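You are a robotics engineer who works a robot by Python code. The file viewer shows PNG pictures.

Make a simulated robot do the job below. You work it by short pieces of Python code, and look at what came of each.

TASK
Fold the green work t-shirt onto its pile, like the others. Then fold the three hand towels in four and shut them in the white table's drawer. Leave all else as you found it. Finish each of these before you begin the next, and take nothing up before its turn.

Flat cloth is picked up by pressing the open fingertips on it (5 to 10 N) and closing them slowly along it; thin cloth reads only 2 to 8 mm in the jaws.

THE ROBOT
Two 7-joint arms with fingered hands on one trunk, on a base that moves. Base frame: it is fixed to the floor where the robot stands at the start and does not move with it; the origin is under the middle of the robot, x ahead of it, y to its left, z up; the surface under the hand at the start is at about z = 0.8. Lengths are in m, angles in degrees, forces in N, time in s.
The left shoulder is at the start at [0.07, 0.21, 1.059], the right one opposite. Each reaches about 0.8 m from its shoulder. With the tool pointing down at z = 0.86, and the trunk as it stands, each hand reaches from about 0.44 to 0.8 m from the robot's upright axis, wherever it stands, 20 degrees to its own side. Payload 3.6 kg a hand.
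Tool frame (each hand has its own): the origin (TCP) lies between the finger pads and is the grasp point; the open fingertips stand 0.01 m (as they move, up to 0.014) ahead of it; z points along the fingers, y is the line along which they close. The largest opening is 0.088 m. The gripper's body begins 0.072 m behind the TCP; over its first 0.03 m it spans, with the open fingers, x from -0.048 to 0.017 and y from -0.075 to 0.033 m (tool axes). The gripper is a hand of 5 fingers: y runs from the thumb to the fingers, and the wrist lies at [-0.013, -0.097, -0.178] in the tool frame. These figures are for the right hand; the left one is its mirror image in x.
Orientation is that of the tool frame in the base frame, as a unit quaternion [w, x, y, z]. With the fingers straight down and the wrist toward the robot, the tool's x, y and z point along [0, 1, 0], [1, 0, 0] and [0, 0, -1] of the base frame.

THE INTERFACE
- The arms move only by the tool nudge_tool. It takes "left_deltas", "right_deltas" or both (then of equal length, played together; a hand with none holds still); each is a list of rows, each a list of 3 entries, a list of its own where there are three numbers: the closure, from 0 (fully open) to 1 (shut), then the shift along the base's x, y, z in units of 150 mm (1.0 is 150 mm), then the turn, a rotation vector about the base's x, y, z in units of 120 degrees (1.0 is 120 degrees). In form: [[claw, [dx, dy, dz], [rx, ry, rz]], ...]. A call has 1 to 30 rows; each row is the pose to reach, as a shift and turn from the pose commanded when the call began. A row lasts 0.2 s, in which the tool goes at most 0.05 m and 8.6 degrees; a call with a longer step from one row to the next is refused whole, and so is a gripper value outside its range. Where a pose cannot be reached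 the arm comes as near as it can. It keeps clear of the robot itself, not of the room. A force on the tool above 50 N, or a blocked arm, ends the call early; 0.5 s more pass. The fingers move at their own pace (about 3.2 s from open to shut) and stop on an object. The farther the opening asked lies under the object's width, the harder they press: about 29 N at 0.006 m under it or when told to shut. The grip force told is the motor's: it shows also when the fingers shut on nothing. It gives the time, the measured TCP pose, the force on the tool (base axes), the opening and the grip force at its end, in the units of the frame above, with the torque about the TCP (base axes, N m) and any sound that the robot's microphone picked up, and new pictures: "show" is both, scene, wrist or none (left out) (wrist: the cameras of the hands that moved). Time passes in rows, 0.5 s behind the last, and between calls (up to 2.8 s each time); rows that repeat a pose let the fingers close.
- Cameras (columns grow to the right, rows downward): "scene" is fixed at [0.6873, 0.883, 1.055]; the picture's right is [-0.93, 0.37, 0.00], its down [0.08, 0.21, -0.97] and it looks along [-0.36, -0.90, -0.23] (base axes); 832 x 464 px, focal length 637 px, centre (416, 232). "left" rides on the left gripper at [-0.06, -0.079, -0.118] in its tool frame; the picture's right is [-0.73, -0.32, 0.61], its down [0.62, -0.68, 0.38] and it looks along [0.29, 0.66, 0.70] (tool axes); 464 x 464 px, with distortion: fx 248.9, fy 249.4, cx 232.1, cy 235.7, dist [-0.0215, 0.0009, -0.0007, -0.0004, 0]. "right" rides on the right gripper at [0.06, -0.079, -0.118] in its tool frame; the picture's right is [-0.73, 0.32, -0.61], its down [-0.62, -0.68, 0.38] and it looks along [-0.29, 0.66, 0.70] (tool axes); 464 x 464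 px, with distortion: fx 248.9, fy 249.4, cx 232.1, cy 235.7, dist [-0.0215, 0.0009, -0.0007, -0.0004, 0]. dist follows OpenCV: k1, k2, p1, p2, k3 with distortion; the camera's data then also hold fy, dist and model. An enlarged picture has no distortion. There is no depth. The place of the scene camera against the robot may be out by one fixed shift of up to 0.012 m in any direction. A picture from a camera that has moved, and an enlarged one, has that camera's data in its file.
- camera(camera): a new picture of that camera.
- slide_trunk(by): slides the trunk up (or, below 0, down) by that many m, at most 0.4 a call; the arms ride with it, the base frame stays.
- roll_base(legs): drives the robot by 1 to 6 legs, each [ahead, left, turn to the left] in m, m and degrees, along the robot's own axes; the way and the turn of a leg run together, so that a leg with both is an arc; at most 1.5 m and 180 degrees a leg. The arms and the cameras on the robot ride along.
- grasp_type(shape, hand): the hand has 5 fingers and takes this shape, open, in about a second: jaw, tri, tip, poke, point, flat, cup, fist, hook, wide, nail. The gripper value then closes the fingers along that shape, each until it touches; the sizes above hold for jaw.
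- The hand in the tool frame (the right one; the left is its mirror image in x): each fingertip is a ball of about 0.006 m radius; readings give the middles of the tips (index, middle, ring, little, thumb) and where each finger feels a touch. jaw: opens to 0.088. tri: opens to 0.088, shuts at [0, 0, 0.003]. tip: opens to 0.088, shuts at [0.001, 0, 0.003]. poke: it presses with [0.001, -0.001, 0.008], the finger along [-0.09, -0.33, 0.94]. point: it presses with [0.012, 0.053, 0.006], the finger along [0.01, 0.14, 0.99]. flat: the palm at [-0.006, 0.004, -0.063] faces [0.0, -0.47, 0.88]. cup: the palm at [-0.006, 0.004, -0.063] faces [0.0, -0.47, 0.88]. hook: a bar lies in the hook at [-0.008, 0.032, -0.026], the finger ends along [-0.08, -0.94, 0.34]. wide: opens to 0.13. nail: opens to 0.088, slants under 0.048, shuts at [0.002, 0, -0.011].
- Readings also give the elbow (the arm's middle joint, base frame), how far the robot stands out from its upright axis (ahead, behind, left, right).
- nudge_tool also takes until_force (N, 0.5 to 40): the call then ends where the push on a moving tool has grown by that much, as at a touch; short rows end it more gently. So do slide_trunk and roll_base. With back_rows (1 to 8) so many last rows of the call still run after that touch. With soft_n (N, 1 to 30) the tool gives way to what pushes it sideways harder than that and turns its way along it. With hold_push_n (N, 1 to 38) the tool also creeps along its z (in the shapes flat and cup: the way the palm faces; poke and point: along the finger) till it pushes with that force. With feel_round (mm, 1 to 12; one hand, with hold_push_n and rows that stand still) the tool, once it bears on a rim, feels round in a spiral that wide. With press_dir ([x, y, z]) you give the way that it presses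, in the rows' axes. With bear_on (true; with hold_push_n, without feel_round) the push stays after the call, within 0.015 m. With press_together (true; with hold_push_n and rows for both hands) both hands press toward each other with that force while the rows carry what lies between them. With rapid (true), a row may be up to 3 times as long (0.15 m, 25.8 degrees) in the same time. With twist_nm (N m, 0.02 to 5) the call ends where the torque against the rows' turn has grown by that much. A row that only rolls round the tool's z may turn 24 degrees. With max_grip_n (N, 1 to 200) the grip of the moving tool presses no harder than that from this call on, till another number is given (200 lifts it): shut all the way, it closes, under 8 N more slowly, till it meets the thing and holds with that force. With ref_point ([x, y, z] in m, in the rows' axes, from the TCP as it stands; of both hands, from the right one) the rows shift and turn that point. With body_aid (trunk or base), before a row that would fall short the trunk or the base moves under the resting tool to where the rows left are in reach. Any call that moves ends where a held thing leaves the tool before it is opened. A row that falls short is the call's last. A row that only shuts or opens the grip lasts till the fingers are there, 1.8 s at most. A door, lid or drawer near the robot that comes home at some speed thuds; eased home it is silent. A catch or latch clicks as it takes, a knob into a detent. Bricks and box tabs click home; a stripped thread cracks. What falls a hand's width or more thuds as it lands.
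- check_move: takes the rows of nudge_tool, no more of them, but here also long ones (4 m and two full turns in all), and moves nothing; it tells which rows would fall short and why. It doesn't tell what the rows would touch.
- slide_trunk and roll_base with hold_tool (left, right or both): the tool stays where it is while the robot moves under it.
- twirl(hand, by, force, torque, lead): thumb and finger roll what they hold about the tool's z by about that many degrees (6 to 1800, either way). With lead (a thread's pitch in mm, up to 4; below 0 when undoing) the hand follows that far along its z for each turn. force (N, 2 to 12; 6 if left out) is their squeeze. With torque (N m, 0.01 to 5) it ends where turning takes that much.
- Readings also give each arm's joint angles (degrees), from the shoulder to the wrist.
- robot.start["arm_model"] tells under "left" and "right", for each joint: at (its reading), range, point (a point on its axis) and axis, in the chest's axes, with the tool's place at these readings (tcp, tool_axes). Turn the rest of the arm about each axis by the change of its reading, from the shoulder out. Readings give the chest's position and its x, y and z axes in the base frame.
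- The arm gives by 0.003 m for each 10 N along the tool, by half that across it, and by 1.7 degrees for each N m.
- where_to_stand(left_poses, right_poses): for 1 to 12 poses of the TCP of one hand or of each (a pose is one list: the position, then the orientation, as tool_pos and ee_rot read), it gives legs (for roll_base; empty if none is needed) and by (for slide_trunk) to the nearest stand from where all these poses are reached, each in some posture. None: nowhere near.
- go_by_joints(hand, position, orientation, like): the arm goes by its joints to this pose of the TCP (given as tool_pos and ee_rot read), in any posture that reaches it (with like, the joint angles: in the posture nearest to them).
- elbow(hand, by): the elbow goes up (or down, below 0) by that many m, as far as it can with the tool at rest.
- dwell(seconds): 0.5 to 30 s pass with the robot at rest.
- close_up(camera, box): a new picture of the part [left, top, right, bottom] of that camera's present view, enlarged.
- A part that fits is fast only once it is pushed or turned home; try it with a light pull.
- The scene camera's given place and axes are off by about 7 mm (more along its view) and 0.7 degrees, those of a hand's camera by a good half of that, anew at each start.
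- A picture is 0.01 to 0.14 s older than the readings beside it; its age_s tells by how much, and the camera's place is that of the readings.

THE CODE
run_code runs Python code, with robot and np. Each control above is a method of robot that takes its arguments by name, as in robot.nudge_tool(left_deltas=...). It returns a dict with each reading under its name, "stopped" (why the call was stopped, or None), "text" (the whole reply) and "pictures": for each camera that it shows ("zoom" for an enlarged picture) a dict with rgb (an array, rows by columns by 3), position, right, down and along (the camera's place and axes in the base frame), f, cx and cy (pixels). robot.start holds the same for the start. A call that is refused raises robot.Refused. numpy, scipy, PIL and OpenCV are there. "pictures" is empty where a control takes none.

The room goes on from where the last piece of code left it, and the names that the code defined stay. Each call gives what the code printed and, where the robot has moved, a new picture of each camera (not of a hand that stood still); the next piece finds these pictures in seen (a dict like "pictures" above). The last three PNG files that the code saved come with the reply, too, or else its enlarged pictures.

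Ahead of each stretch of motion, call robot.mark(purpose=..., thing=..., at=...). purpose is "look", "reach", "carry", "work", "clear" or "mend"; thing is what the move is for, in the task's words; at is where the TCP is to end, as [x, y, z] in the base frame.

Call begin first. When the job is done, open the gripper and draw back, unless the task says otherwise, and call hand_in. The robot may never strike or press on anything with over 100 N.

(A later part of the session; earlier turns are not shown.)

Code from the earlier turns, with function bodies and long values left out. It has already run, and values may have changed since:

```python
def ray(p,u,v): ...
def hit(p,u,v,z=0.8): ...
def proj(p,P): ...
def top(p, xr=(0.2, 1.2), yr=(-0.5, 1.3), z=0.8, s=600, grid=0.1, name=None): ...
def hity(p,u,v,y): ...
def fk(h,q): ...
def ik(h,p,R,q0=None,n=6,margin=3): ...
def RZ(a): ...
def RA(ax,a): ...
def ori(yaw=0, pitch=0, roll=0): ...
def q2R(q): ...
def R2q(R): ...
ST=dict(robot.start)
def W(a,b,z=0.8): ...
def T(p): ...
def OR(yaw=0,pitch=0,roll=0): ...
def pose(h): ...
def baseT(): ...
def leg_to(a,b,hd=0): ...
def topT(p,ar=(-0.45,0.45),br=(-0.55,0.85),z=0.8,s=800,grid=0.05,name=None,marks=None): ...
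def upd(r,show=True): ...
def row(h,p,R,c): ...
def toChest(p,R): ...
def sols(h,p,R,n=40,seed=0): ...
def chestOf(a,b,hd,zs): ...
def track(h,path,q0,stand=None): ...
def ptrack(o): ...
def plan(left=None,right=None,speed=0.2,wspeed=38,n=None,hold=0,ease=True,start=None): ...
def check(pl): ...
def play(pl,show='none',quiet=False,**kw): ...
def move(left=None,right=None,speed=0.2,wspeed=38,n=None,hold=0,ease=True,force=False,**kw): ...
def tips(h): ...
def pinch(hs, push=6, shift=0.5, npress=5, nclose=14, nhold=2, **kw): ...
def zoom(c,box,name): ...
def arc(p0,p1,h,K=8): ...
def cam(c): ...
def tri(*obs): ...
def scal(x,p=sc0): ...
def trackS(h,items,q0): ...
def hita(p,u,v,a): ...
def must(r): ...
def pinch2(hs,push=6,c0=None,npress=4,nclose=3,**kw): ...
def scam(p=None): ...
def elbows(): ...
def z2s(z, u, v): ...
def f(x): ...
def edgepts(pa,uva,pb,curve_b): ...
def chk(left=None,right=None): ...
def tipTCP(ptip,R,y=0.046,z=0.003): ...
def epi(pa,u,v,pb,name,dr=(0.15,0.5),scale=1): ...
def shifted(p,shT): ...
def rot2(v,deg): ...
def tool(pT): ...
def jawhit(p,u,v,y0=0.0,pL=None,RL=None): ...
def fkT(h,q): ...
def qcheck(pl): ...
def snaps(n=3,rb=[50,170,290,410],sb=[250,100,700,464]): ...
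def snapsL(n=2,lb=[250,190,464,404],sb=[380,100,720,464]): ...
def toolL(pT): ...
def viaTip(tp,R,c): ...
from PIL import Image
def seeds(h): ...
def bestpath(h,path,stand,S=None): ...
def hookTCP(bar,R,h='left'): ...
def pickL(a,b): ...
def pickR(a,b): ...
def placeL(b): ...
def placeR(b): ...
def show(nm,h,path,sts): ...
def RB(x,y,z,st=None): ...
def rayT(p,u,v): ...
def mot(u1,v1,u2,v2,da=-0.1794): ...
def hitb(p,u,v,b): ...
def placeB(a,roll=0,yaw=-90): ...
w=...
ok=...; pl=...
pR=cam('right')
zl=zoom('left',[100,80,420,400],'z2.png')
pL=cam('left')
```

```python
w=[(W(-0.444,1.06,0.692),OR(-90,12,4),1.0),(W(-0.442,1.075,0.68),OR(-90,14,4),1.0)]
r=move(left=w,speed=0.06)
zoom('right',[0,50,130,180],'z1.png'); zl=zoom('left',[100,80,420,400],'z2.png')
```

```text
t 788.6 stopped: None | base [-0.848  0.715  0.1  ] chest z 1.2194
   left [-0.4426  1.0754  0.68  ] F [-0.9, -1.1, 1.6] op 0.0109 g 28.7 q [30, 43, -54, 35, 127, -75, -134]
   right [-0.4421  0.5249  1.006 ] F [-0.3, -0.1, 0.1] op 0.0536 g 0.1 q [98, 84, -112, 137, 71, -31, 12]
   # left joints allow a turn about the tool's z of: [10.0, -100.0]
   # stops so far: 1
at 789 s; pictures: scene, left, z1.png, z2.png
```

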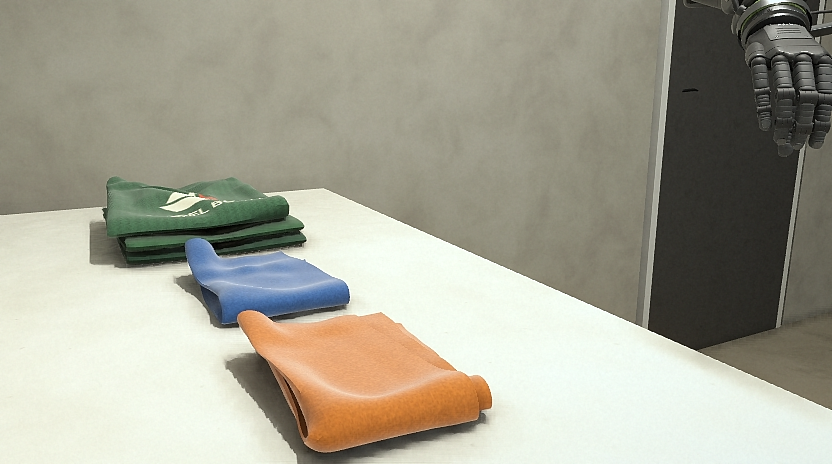

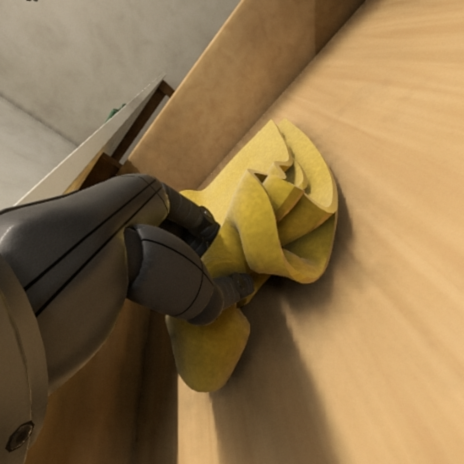

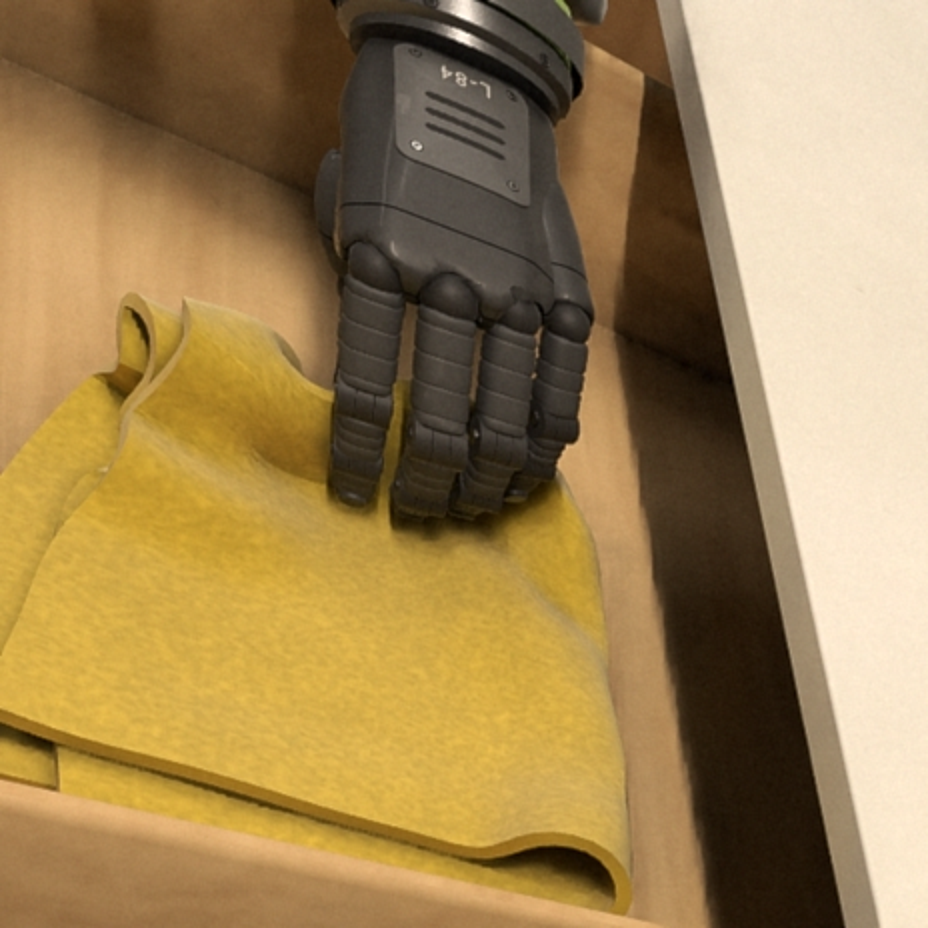

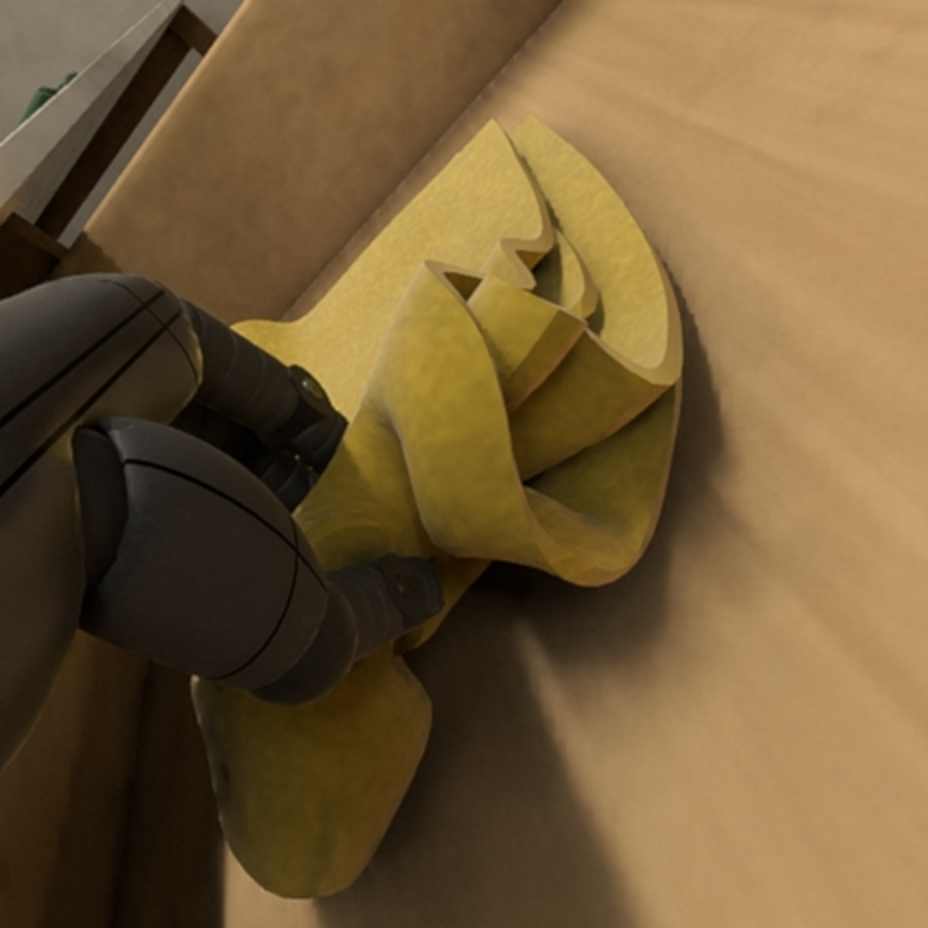

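```python
robot.mark(purpose='clear',thing='folded yellow hand towel in the drawer',at=[float(x) for x in W(-0.45,1.04,0.76)])
w=[(W(-0.442,1.073,0.678),OR(-90,10,2),0.8),(W(-0.442,1.055,0.6765),OR(-90,3,0),0.12)]
pl=plan(left=w,speed=0.05,n=13,ease=False,hold=1); ok,t=qcheck(pl); print(ok,t); assert ok
r=play(pl); print(tips('left').round(4))
zoom('right',[0,50,130,180],'z1.png'); zl=zoom('left',[100,80,420,400],'z2.png')
```

```text
True 
t 791.6 stopped: None | base [-0.848  0.715  0.1  ] chest z 1.2191
   left [-0.4414  1.0551  0.6763] F [-0.3, 1.5, 0.9] op 0.0791 g 0.1 q [31, 49, -64, 54, 119, -60, -116]
   right [-0.4418  0.5251  1.006 ] F [0.0, -0.3, -0.2] op 0.0536 g 0.2 q [98, 84, -112, 137, 71, -31, 12]
   # left joints allow a turn about the tool's z of: [80.0, -60.0]
   # stops so far: 1
[[-0.4468  1.0086  0.676 ]
 [-0.4322  1.0073  0.6758]
 [-0.4183  1.0109  0.6788]
 [-0.4052  1.012   0.6922]
 [-0.4412  1.1004  0.6725]]
at 792 s; pictures: scene, left, z1.png, z2.png
```

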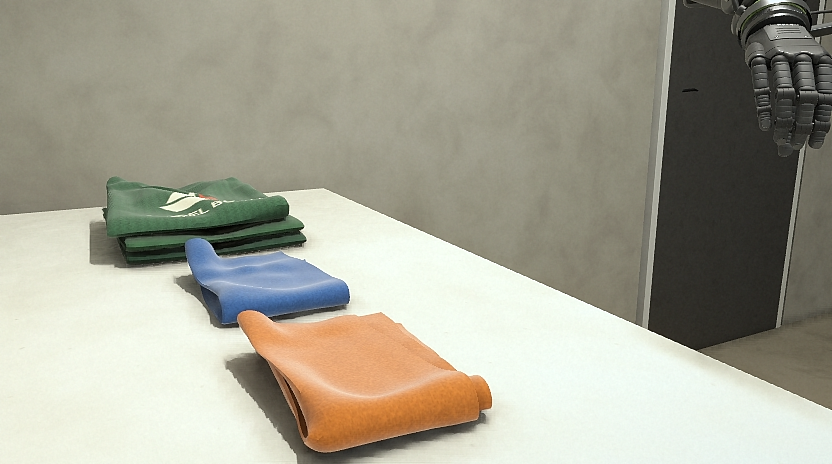

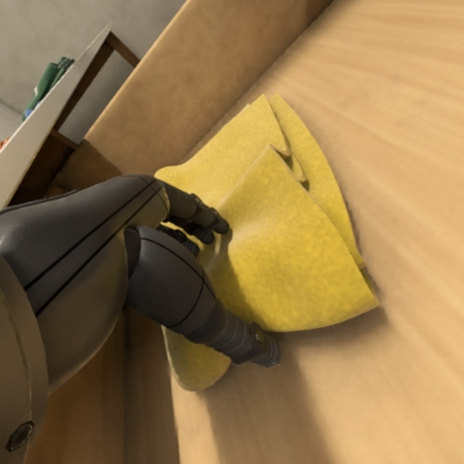

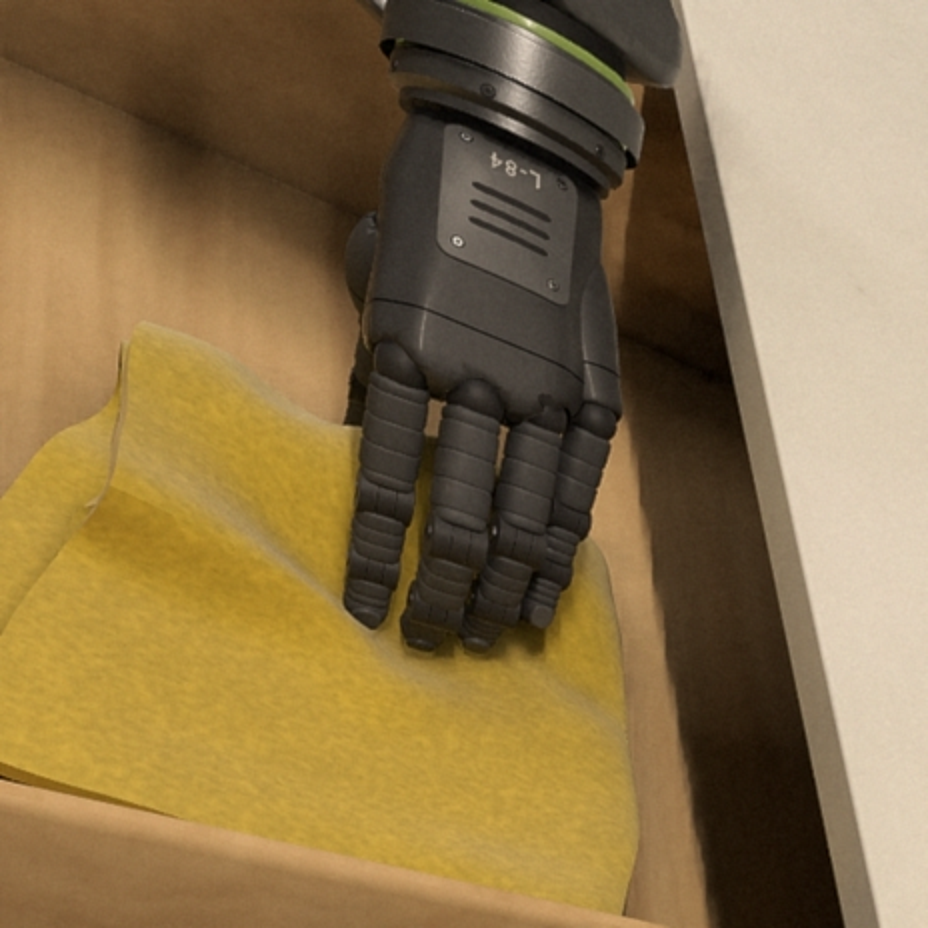

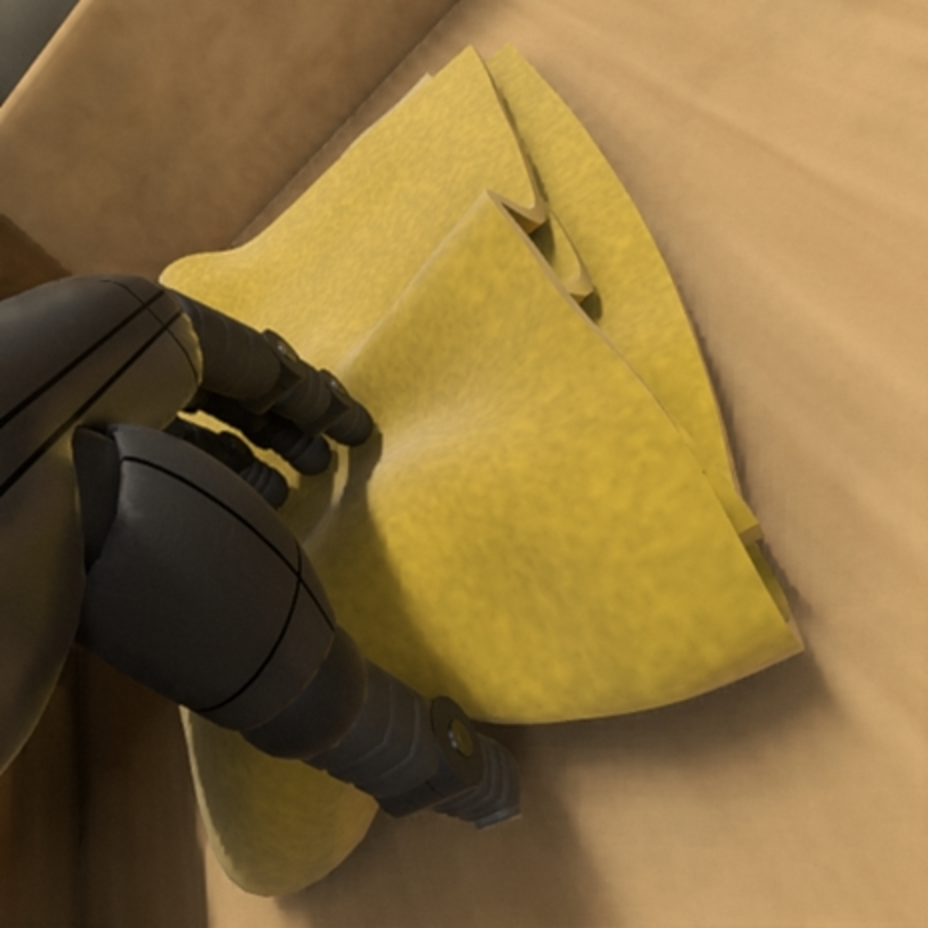

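```python
for nm,u,v,z in (('l4 corner',472,46,0.675),('l2 corner',512,43,0.665),('l3',430,73,0.668),('spine near',803,650,0.672),('l2 side',700,330,0.664),('far spine',265,895,0.68),('far end loop',175,262,0.70)):
    print(nm,T(hit(zl,u/2,v/2,z)).round(3))
pL=cam('left'); topT(pL,ar=(-0.6,-0.3),br=(0.8,1.2),z=0.672,s=2000,name='t1.png')
```

```text
l4 corner [-0.536  0.904  0.675]
l2 corner [-0.547  0.903  0.665]
l3 [-0.523  0.881  0.668]
spine near [-0.497  1.106  0.672]
l2 side [-0.521  1.043  0.664]
far spine [-0.394  1.097  0.68 ]
far end loop [-0.418  0.908  0.7  ]
at 792 s; pictures: t1.png
```

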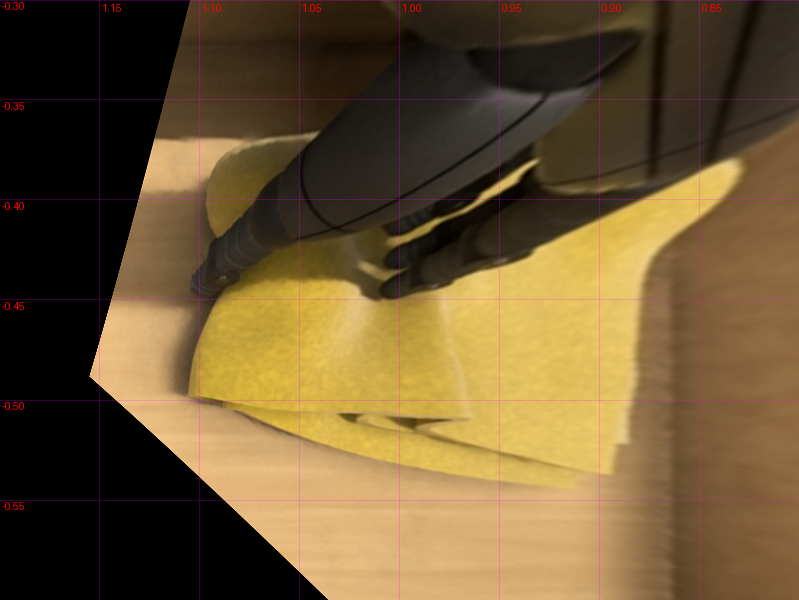

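```python
w=[(W(-0.441,1.054,0.6735),OR(-89,3,1),0.12),(W(-0.43,1.026,0.6735),OR(-81,3,5),0.12),(W(-0.432,1.028,0.70),OR(-81,4,5),0.08),(W(-0.455,1.02,0.78),OR(-83,6,3),0.1),(W(-0.46,0.98,0.88),OR(-85,6,0),0.2)]
pl1=plan(left=w[:2],speed=0.04,wspeed=12)
pl2=plan(left=w[2:],speed=0.15,start={'left':(w[1][0],w[1][1])})
pl={'left':pl1['left']+pl2['left']}
ok,t=qcheck(pl); print(len(pl1['left']),len(pl2['left']),ok,t); assert ok
r=play(pl)
pL=cam('left'); topT(pL,ar=(-0.72,-0.28),br=(0.8,1.28),z=0.672,s=1800,name='t1.png'); zoom('right',[0,50,140,190],'z1.png')
```

```text
5 9 True 
t 795.7 stopped: None | base [-0.848  0.715  0.2  ] chest z 1.2192
   left [-0.4609  0.9799  0.8804] F [-0.3, 0.8, 0.1] op 0.0721 g 0.0 q [36, 75, -60, 108, 114, -53, -74]
   right [-0.4418  0.5251  1.006 ] F [-0.3, -0.2, 0.0] op 0.0536 g 0.0 q [98, 84, -112, 136, 71, -31, 12]
   # left joints allow a turn about the tool's z of: [150.0, -30.0]
   # stops so far: 1
at 796 s; pictures: scene, left, t1.png, z1.png
```

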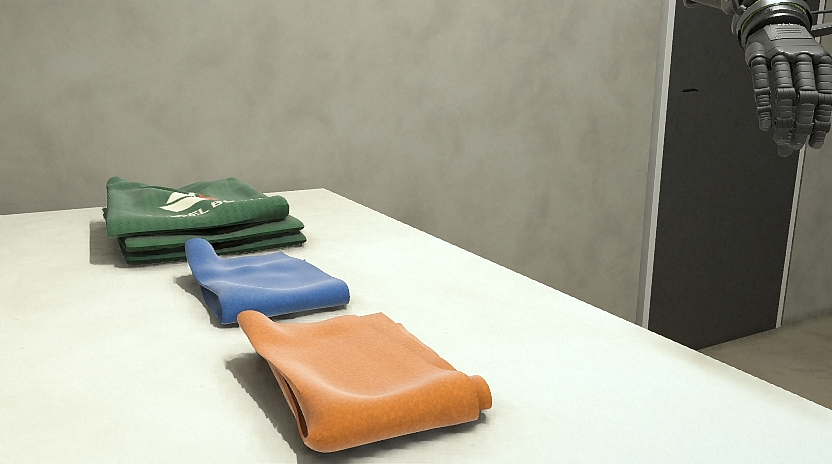

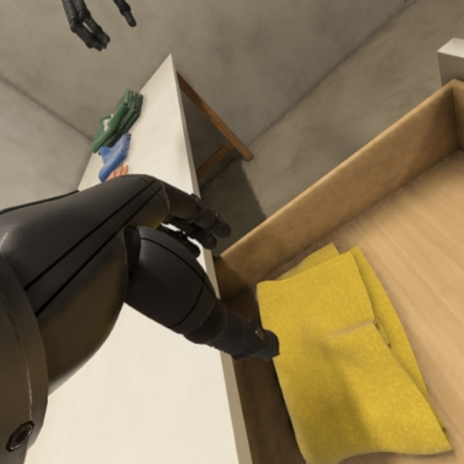

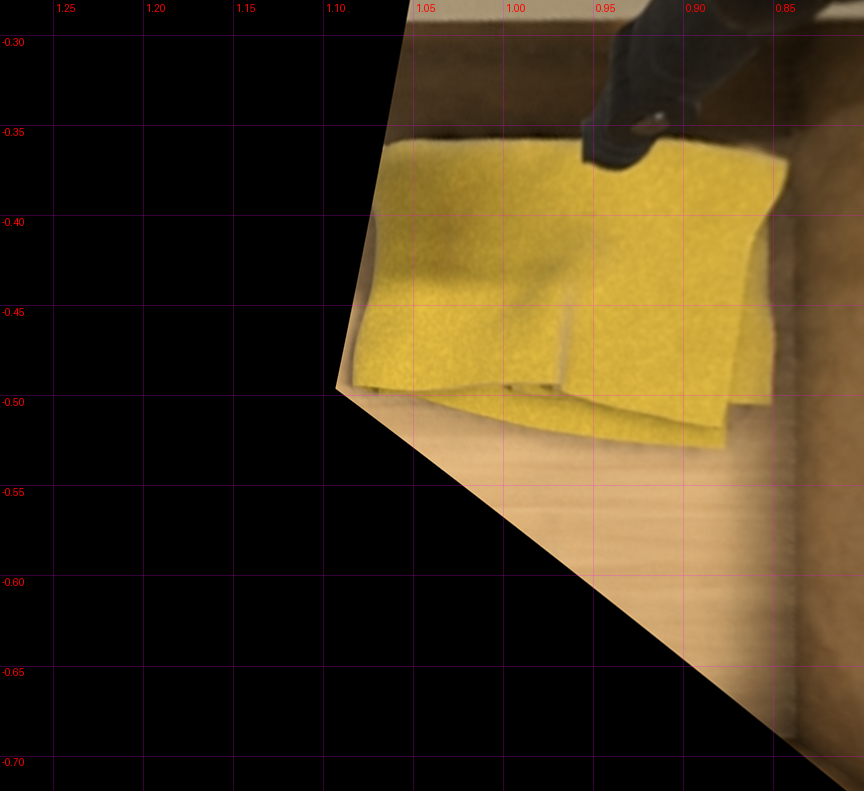

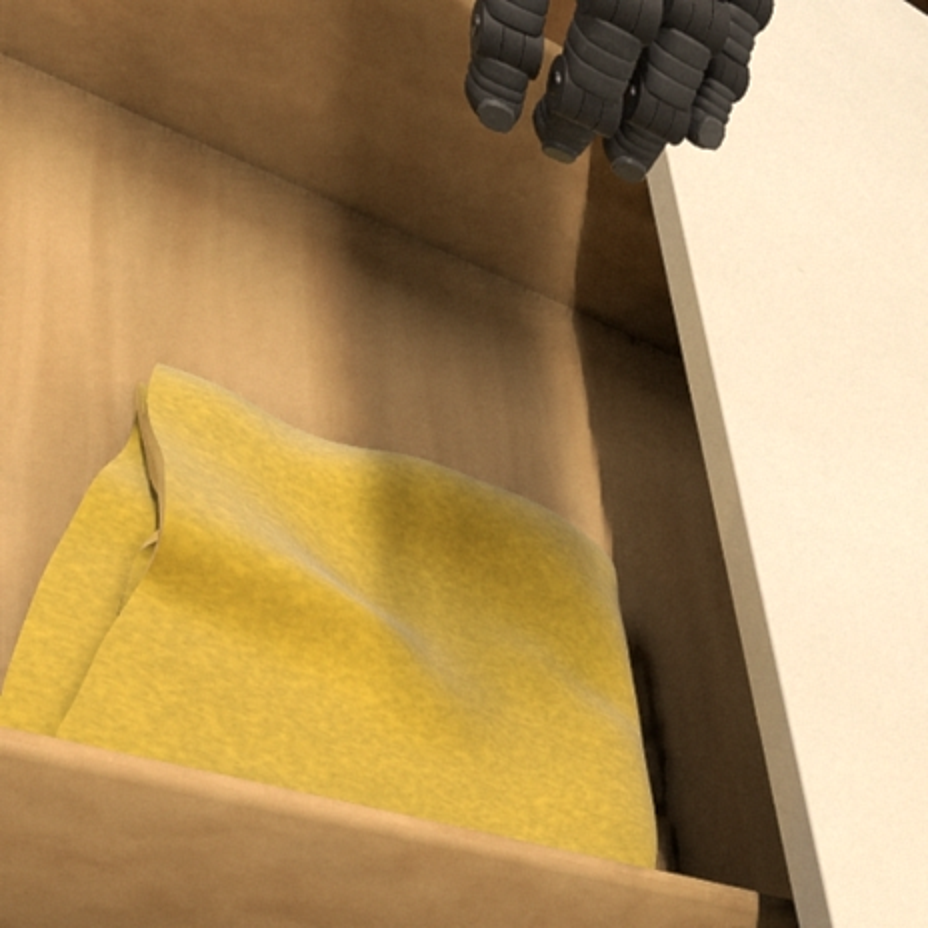

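```python
def placeF(a): return [(W(-0.45,0.85,1.035),OR(-90,10,0)),(W(a,0.90,0.97),OR(-90,10,0)),(W(a,0.90,0.85),OR(-90,10,0)),(W(a,0.99,0.76),OR(-90,10,0)),(W(a,1.065,0.68),OR(-90,10,0))]
SL=[[65,46,-60,97,108,-70,-48],[16,48,-34,78,90,-69,-90]]
show('placeF','left',placeF(-0.60),[(-0.97,0.76,0,1.22),(-0.92,0.74,10,1.22),(-0.90,0.72,20,1.22),(-0.88,0.72,30,1.22),(-0.92,0.78,15,1.22),(-0.94,0.78,8,1.22)])
def pickL(a,b): return [(W(a-0.03,b,0.92),OR(-88,11)),(W(a,b-0.026,0.82),OR(-90,9)),(W(a,b-0.055,0.82),OR(-90,9)),(W(a,b-0.085,0.95),OR(-90,8)),(W(a-0.03,b-0.05,1.035),OR(-90,10))]
show('pick orange','left',pickL(-0.045,0.512),[(-0.57,0.34,0,1.22),(-0.55,0.45,0,1.22),(-0.55,0.48,-10,1.22),(-0.55,0.40,8,1.22)])
```

```text
placeF (-0.97, 0.76, 0, 1.22) 20.1 [ 80  44 -81  90 120 -61 -54] [  21   51  -55   62  121  -61 -117]
placeF (-0.92, 0.74, 10, 1.22) 17.9 [ 80  37 -80  93 118 -62 -53] [  29   48  -67   63  121  -61 -118]
placeF (-0.9, 0.72, 20, 1.22) 16.1 [ 84  27 -86  88 123 -62 -59] [  41   39  -81   54  124  -65 -122]
placeF (-0.88, 0.72, 30, 1.22) 13.6 [ 85  15 -88  82 126 -64 -63] [  48   28  -90   47  126  -67 -124]
placeF (-0.92, 0.78, 15, 1.22) 20.6 [ 82  25 -84  88 118 -60 -52] [  34   42  -73   65  117  -59 -112]
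placeF (-0.94, 0.78, 8, 1.22) 19.2 [ 79  32 -79  90 115 -61 -50] [  27   46  -64   66  117  -58 -112]
pick orange (-0.57, 0.34, 0, 1.22) 21.3 [ 59  53 -73  89 117 -58 -70] [ 81  52 -83  96 122 -60 -56]
pick orange (-0.55, 0.45, 0, 1.22) 27.8 [ 58  43 -73  97 102 -51 -51] [ 80  39 -82 101 109 -53 -37]
pick orange (-0.55, 0.48, -10, 1.22) 29.9 [ 52  54 -67 106  97 -47 -43] [ 77  50 -78 109 103 -51 -28]
pick orange (-0.55, 0.4, 8, 1.22) 24.3 [ 63  38 -77  89 110 -56 -61] [ 82  34 -84  94 117 -57 -48]
at 796 s; pictures: none, as the robot has not moved
```

```python
robot.mark(purpose='reach',thing='folded orange hand towel',at=[float(x) for x in W(-0.045,0.486,0.82)])
r=upd(robot.roll_base(legs=[leg_to(-0.545,0.46,0)]))
pL=cam('left'); pR=cam('right')
topT(pL,ar=(-0.2,0.15),br=(0.2,0.65),z=0.815,s=2000,name='t1.png'); topT(pR,ar=(-0.2,0.15),br=(0.2,0.65),z=0.818,s=2000,name='t2.png')
```

```text
t 798.6 stopped: None | base [-0.545  0.461 -0.8  ] chest z 1.2191
   left [-0.1504  0.7153  0.8796] F [-0.4, 0.0, 0.1] op 0.0721 g 0.1 q [36, 75, -60, 108, 114, -53, -74]
   right [-0.1395  0.2605  1.0056] F [-0.4, -0.1, -0.4] op 0.0536 g 0.0 q [98, 84, -112, 136, 71, -31, 11]
   # stops so far: 1
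at 799 s; pictures: scene, right, left, t1.png, t2.png
```

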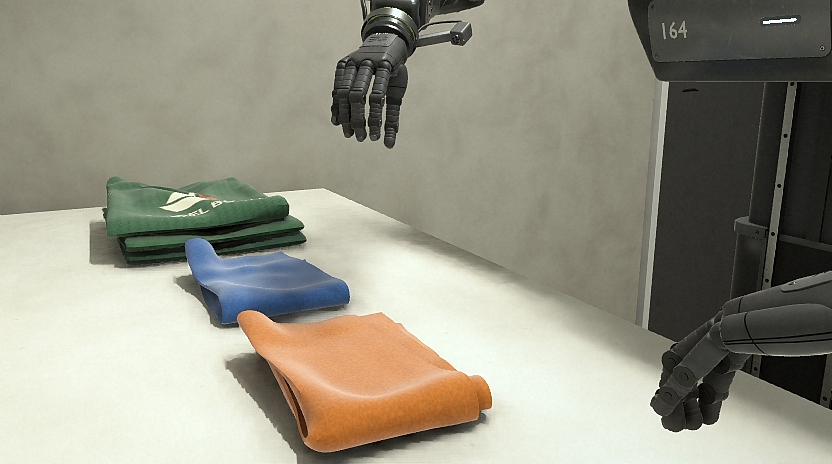

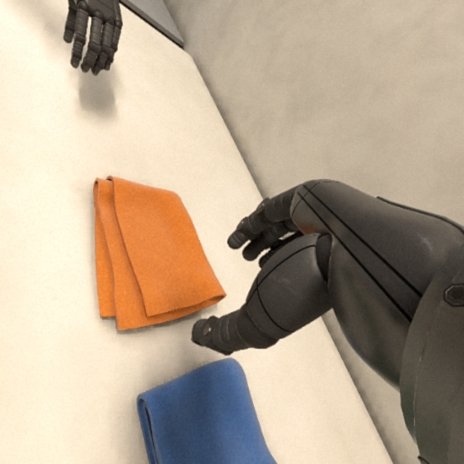

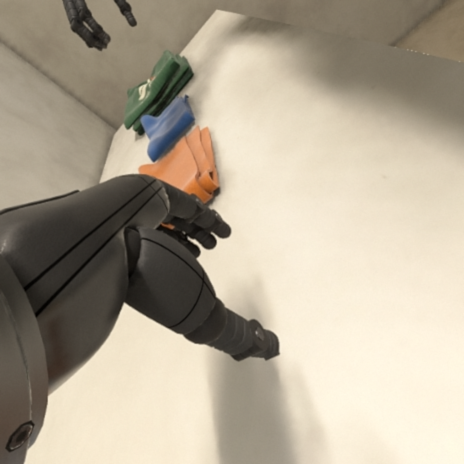

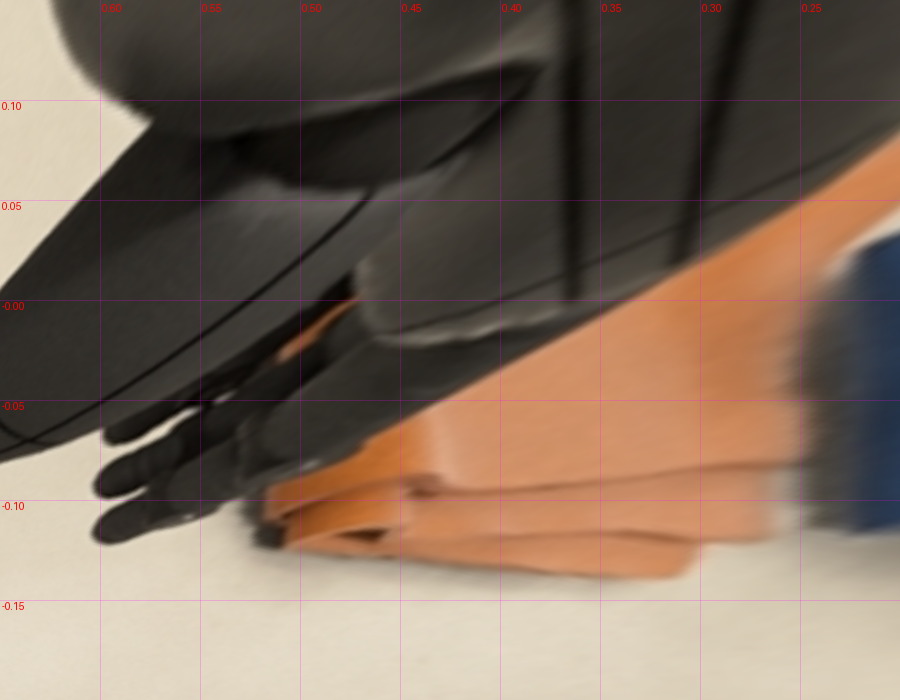

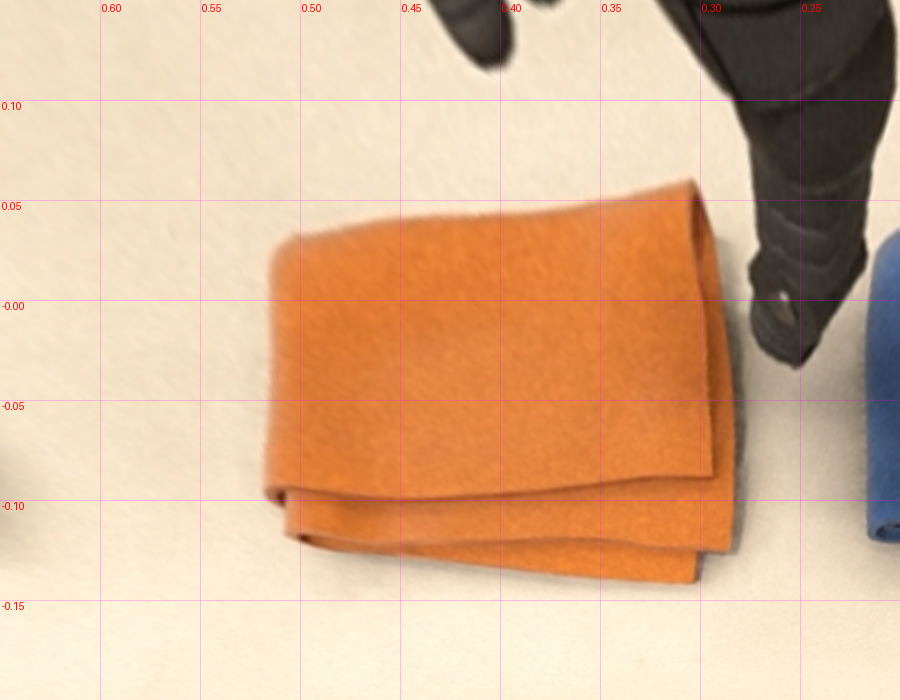

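```python
Rp=OR(-90,9); ap,bs=-0.045,0.516
bp=bs+0.013-0.039
w=[(W(-0.10,0.60,0.895),OR(-88,8),0.2),(W(ap-0.008,bp+0.025,0.885),Rp,0.2),(W(ap,bp+0.005,0.85),Rp,0.2),(W(ap,bp+0.001,0.819),Rp,0.2)]
for sp,ws in ((0.16,32),(0.12,25),(0.1,21)):
    pl=plan(left=w,speed=sp,wspeed=ws); ok,t=qcheck(pl); print(sp,len(pl['left']),ok,t)
    if ok: break
assert ok
r=play(pl)
print(tips('left').round(4))
zl=zoom('left',[150,160,400,410],'z2.png'); zr=zoom('right',[70,130,240,300],'z1.png')
```

```text
0.16 11 True 
t 801.4 stopped: None | base [-0.544  0.461 -0.8  ] chest z 1.219
   left [-0.0458  0.4903  0.8195] F [-0.5, 1.0, 1.5] op 0.0719 g 0.1 q [47, 30, -67, 79, 95, -54, -62]
   right [-0.1402  0.2599  1.0059] F [-0.5, 0.0, -0.4] op 0.0536 g 0.1 q [98, 84, -112, 137, 71, -31, 12]
   # left joints allow a turn about the tool's z of: [70.0, -100.0]
   # stops so far: 1
[[-0.0507  0.4494  0.8212]
 [-0.0371  0.4496  0.8225]
 [-0.023   0.4495  0.8256]
 [-0.0096  0.451   0.8395]
 [-0.0469  0.5313  0.8101]]
at 801 s; pictures: scene, left, z2.png, z1.png
```

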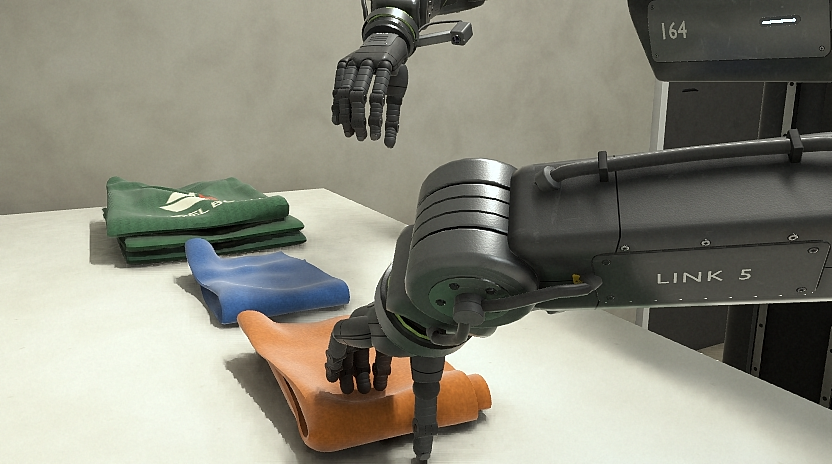

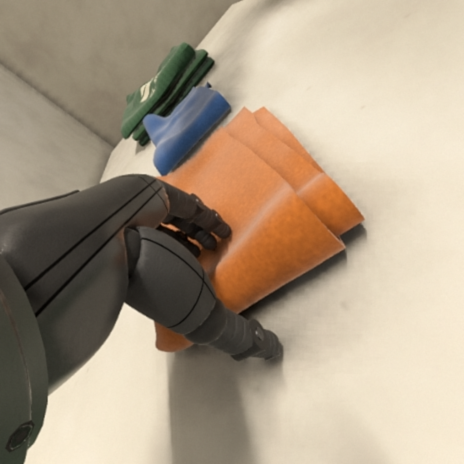

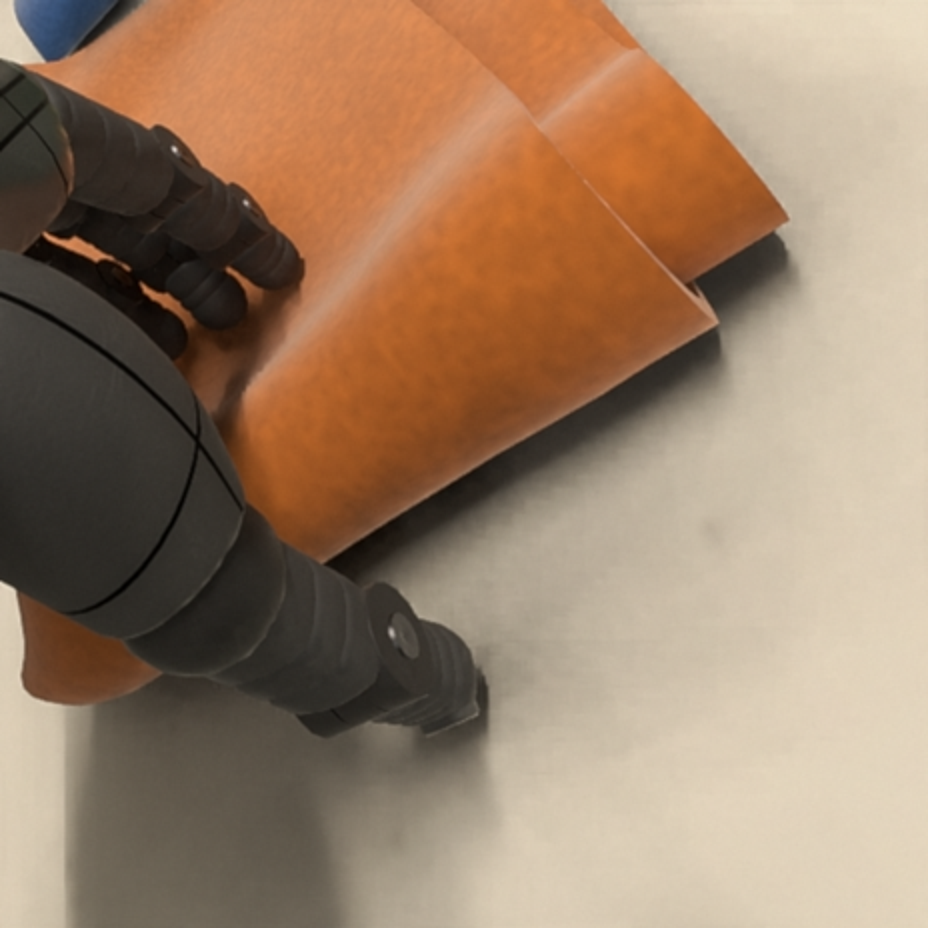

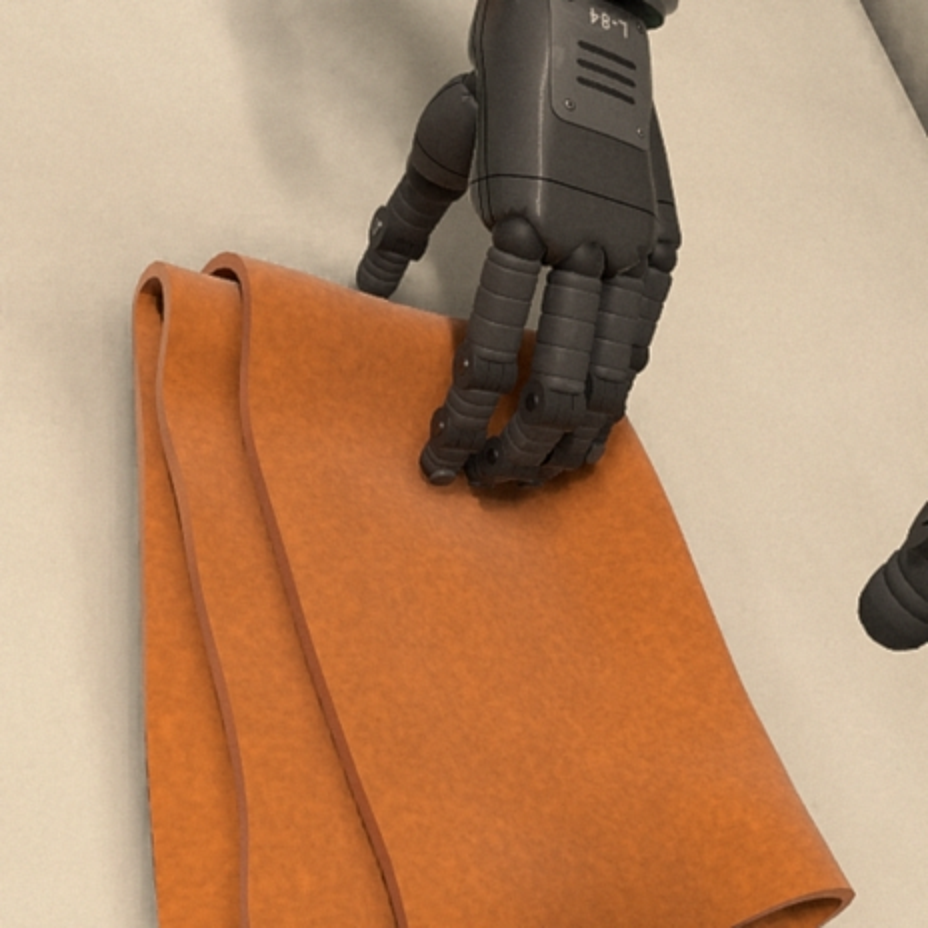

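```python
r=pinch(['left'],push=7,shift=0.42,npress=4,nclose=13,nhold=3)
print(tips('left').round(4))
if not r['stopped'] and ST['left_opening']>0.005:
    P=T(pose('left')[0])
    w=[(W(P[0],P[1]-0.01,0.87),OR(-90,8),1.0),(W(P[0]-0.005,P[1]-0.02,0.95),OR(-90,8),1.0),(W(P[0]-0.02,P[1]+0.08,1.04),OR(-90,10),1.0)]
    robot.mark(purpose='carry',thing='folded orange hand towel, into the drawer',at=[float(x) for x in W(-0.60,1.06,0.68)])
    for sp,ws in ((0.12,30),(0.1,21)):
        pl=plan(left=w,speed=sp,wspeed=ws); ok,t=qcheck(pl); print(sp,len(pl['left']),ok,t)
        if ok: break
    assert ok
    r=play(pl)
pR=cam('right'); zr=zoom('right',[60,0,280,220],'z1.png')
```

```text
t 806.1 stopped: None | base [-0.545  0.461 -0.8  ] chest z 1.219
   left [-0.046   0.4616  0.8195] F [-1.1, 1.1, 7.7] op 0.0094 g 29.0 q [48, 26, -68, 77, 92, -53, -60]
   right [-0.1406  0.2599  1.006 ] F [-0.7, 0.3, -0.5] op 0.0536 g 0.0 q [98, 84, -112, 137, 71, -31, 12]
   # left joints allow a turn about the tool's z of: [60.0, -100.0]
   # stops so far: 1
[[-0.0496  0.4487  0.8182]
 [-0.0371  0.4512  0.8199]
 [-0.0219  0.4538  0.8198]
 [-0.0098  0.4548  0.8308]
 [-0.0465  0.4693  0.8163]]
0.12 13 True 
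t 809.2 stopped: None | base [-0.544  0.461 -0.8  ] chest z 1.2192
   left [-0.0656  0.5416  1.0374] F [-0.5, -0.1, -0.4] op 0.007 g 28.6 q [61, 46, -56, 104, 103, -70, -40]
   right [-0.1402  0.2603  1.0059] F [-0.4, -0.1, -0.5] op 0.0536 g 0.1 q [98, 84, -112, 137, 71, -31, 12]
   # left joints allow a turn about the tool's z of: [60.0, -210.0]
   # stops so far: 1
at 810 s; pictures: scene, left, z1.png
```

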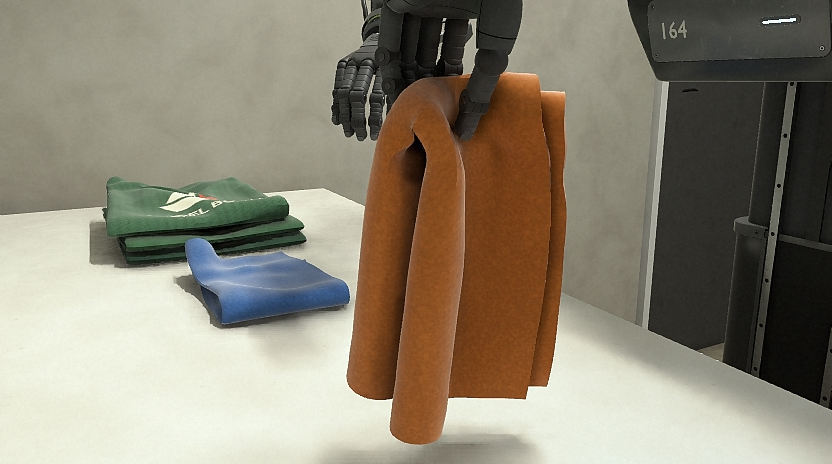

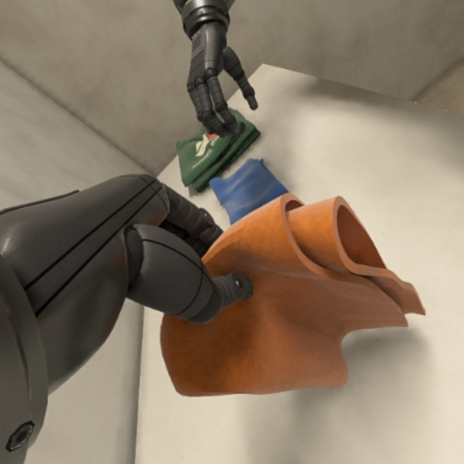

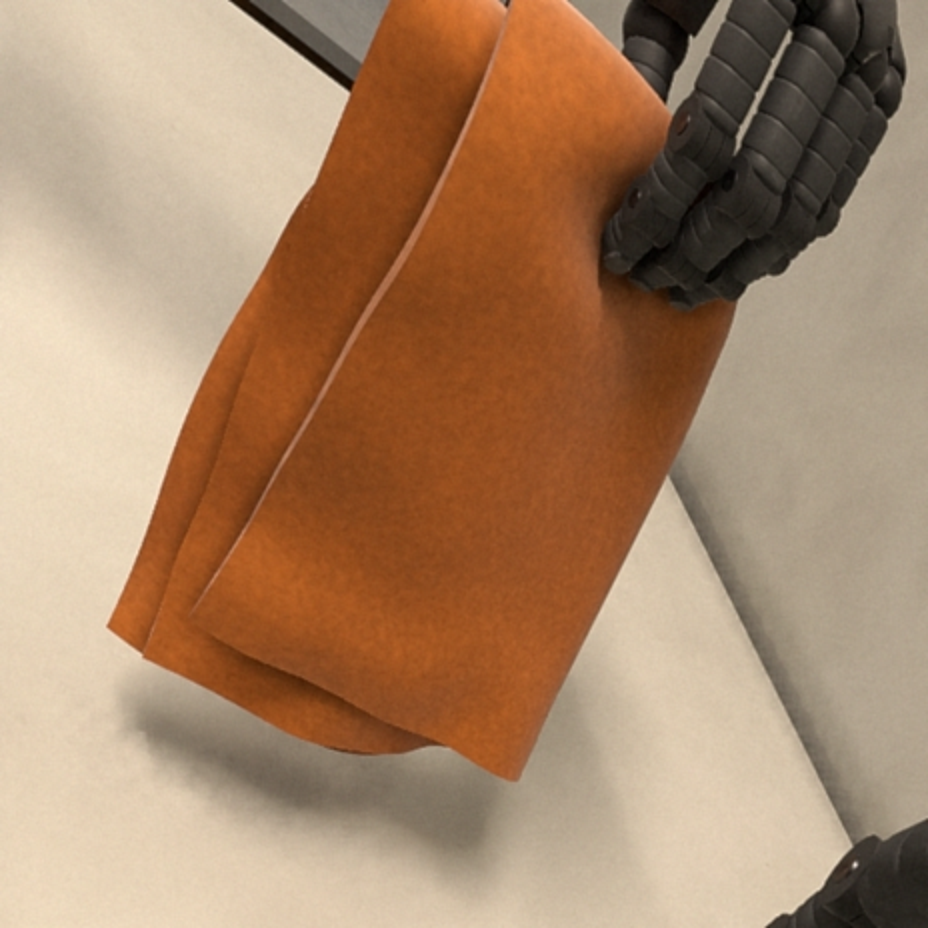

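```python
pL=cam('left'); pS=scam(); P0=T(pose('left')[0])
for nm,obs in (('l2 near',((pL,426,313),(zr,108/2,628/2))),('l2 near S',((pL,426,313),(pS,548,385))),('l1 near',((pL,407,326),(pS,526,399))),('bottom far loop',((pL,342,388),(pS,418,443))),('top far loop',((zr,515/2,780/2),(pS,358,398)))):
    x,e=tri(*obs); print(nm,x,e,(x-P0).round(3))
```

```text
l2 near [-0.1426  0.54    0.8385] [5.0, 7.6] [-0.077 -0.002 -0.199]
l2 near S [-0.1467  0.5419  0.8395] [0.3, 0.3] [-0.081  0.    -0.198]
l1 near [-0.1255  0.5422  0.8337] [1.1, 1.2] [-0.06   0.001 -0.204]
bottom far loop [-0.0306  0.5602  0.8328] [3.8, 5.5] [ 0.035  0.019 -0.205]
top far loop [0.0009 0.5043 0.8513] [11.1, 13.1] [ 0.067 -0.037 -0.186]
at 814 s; pictures: none, as the robot has not moved
```

```python
r=upd(robot.roll_base(legs=[leg_to(-0.94,0.77,6)]))
print(elbows())
pR=cam('right'); Image.fromarray(pR['rgb']).resize((928,928)).save('r.png')
```

```text
t 817.0 stopped: None | base [-0.925  0.761  7.   ] chest z 1.2192
   left [-0.4667  0.9091  1.038 ] F [-0.5, 0.3, -0.1] op 0.007 g 28.6 q [61, 46, -56, 104, 103, -70, -41]
   right [-0.5036  0.62    1.0063] F [0.0, 0.2, -0.1] op 0.0536 g 0.1 q [98, 84, -112, 137, 71, -31, 12]
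   # stops so far: 1
{'left': [-0.7, 1.21, 1.12], 'right': [-0.74, 0.27, 1.22]}
at 818 s; pictures: scene, right, left, r.png
```

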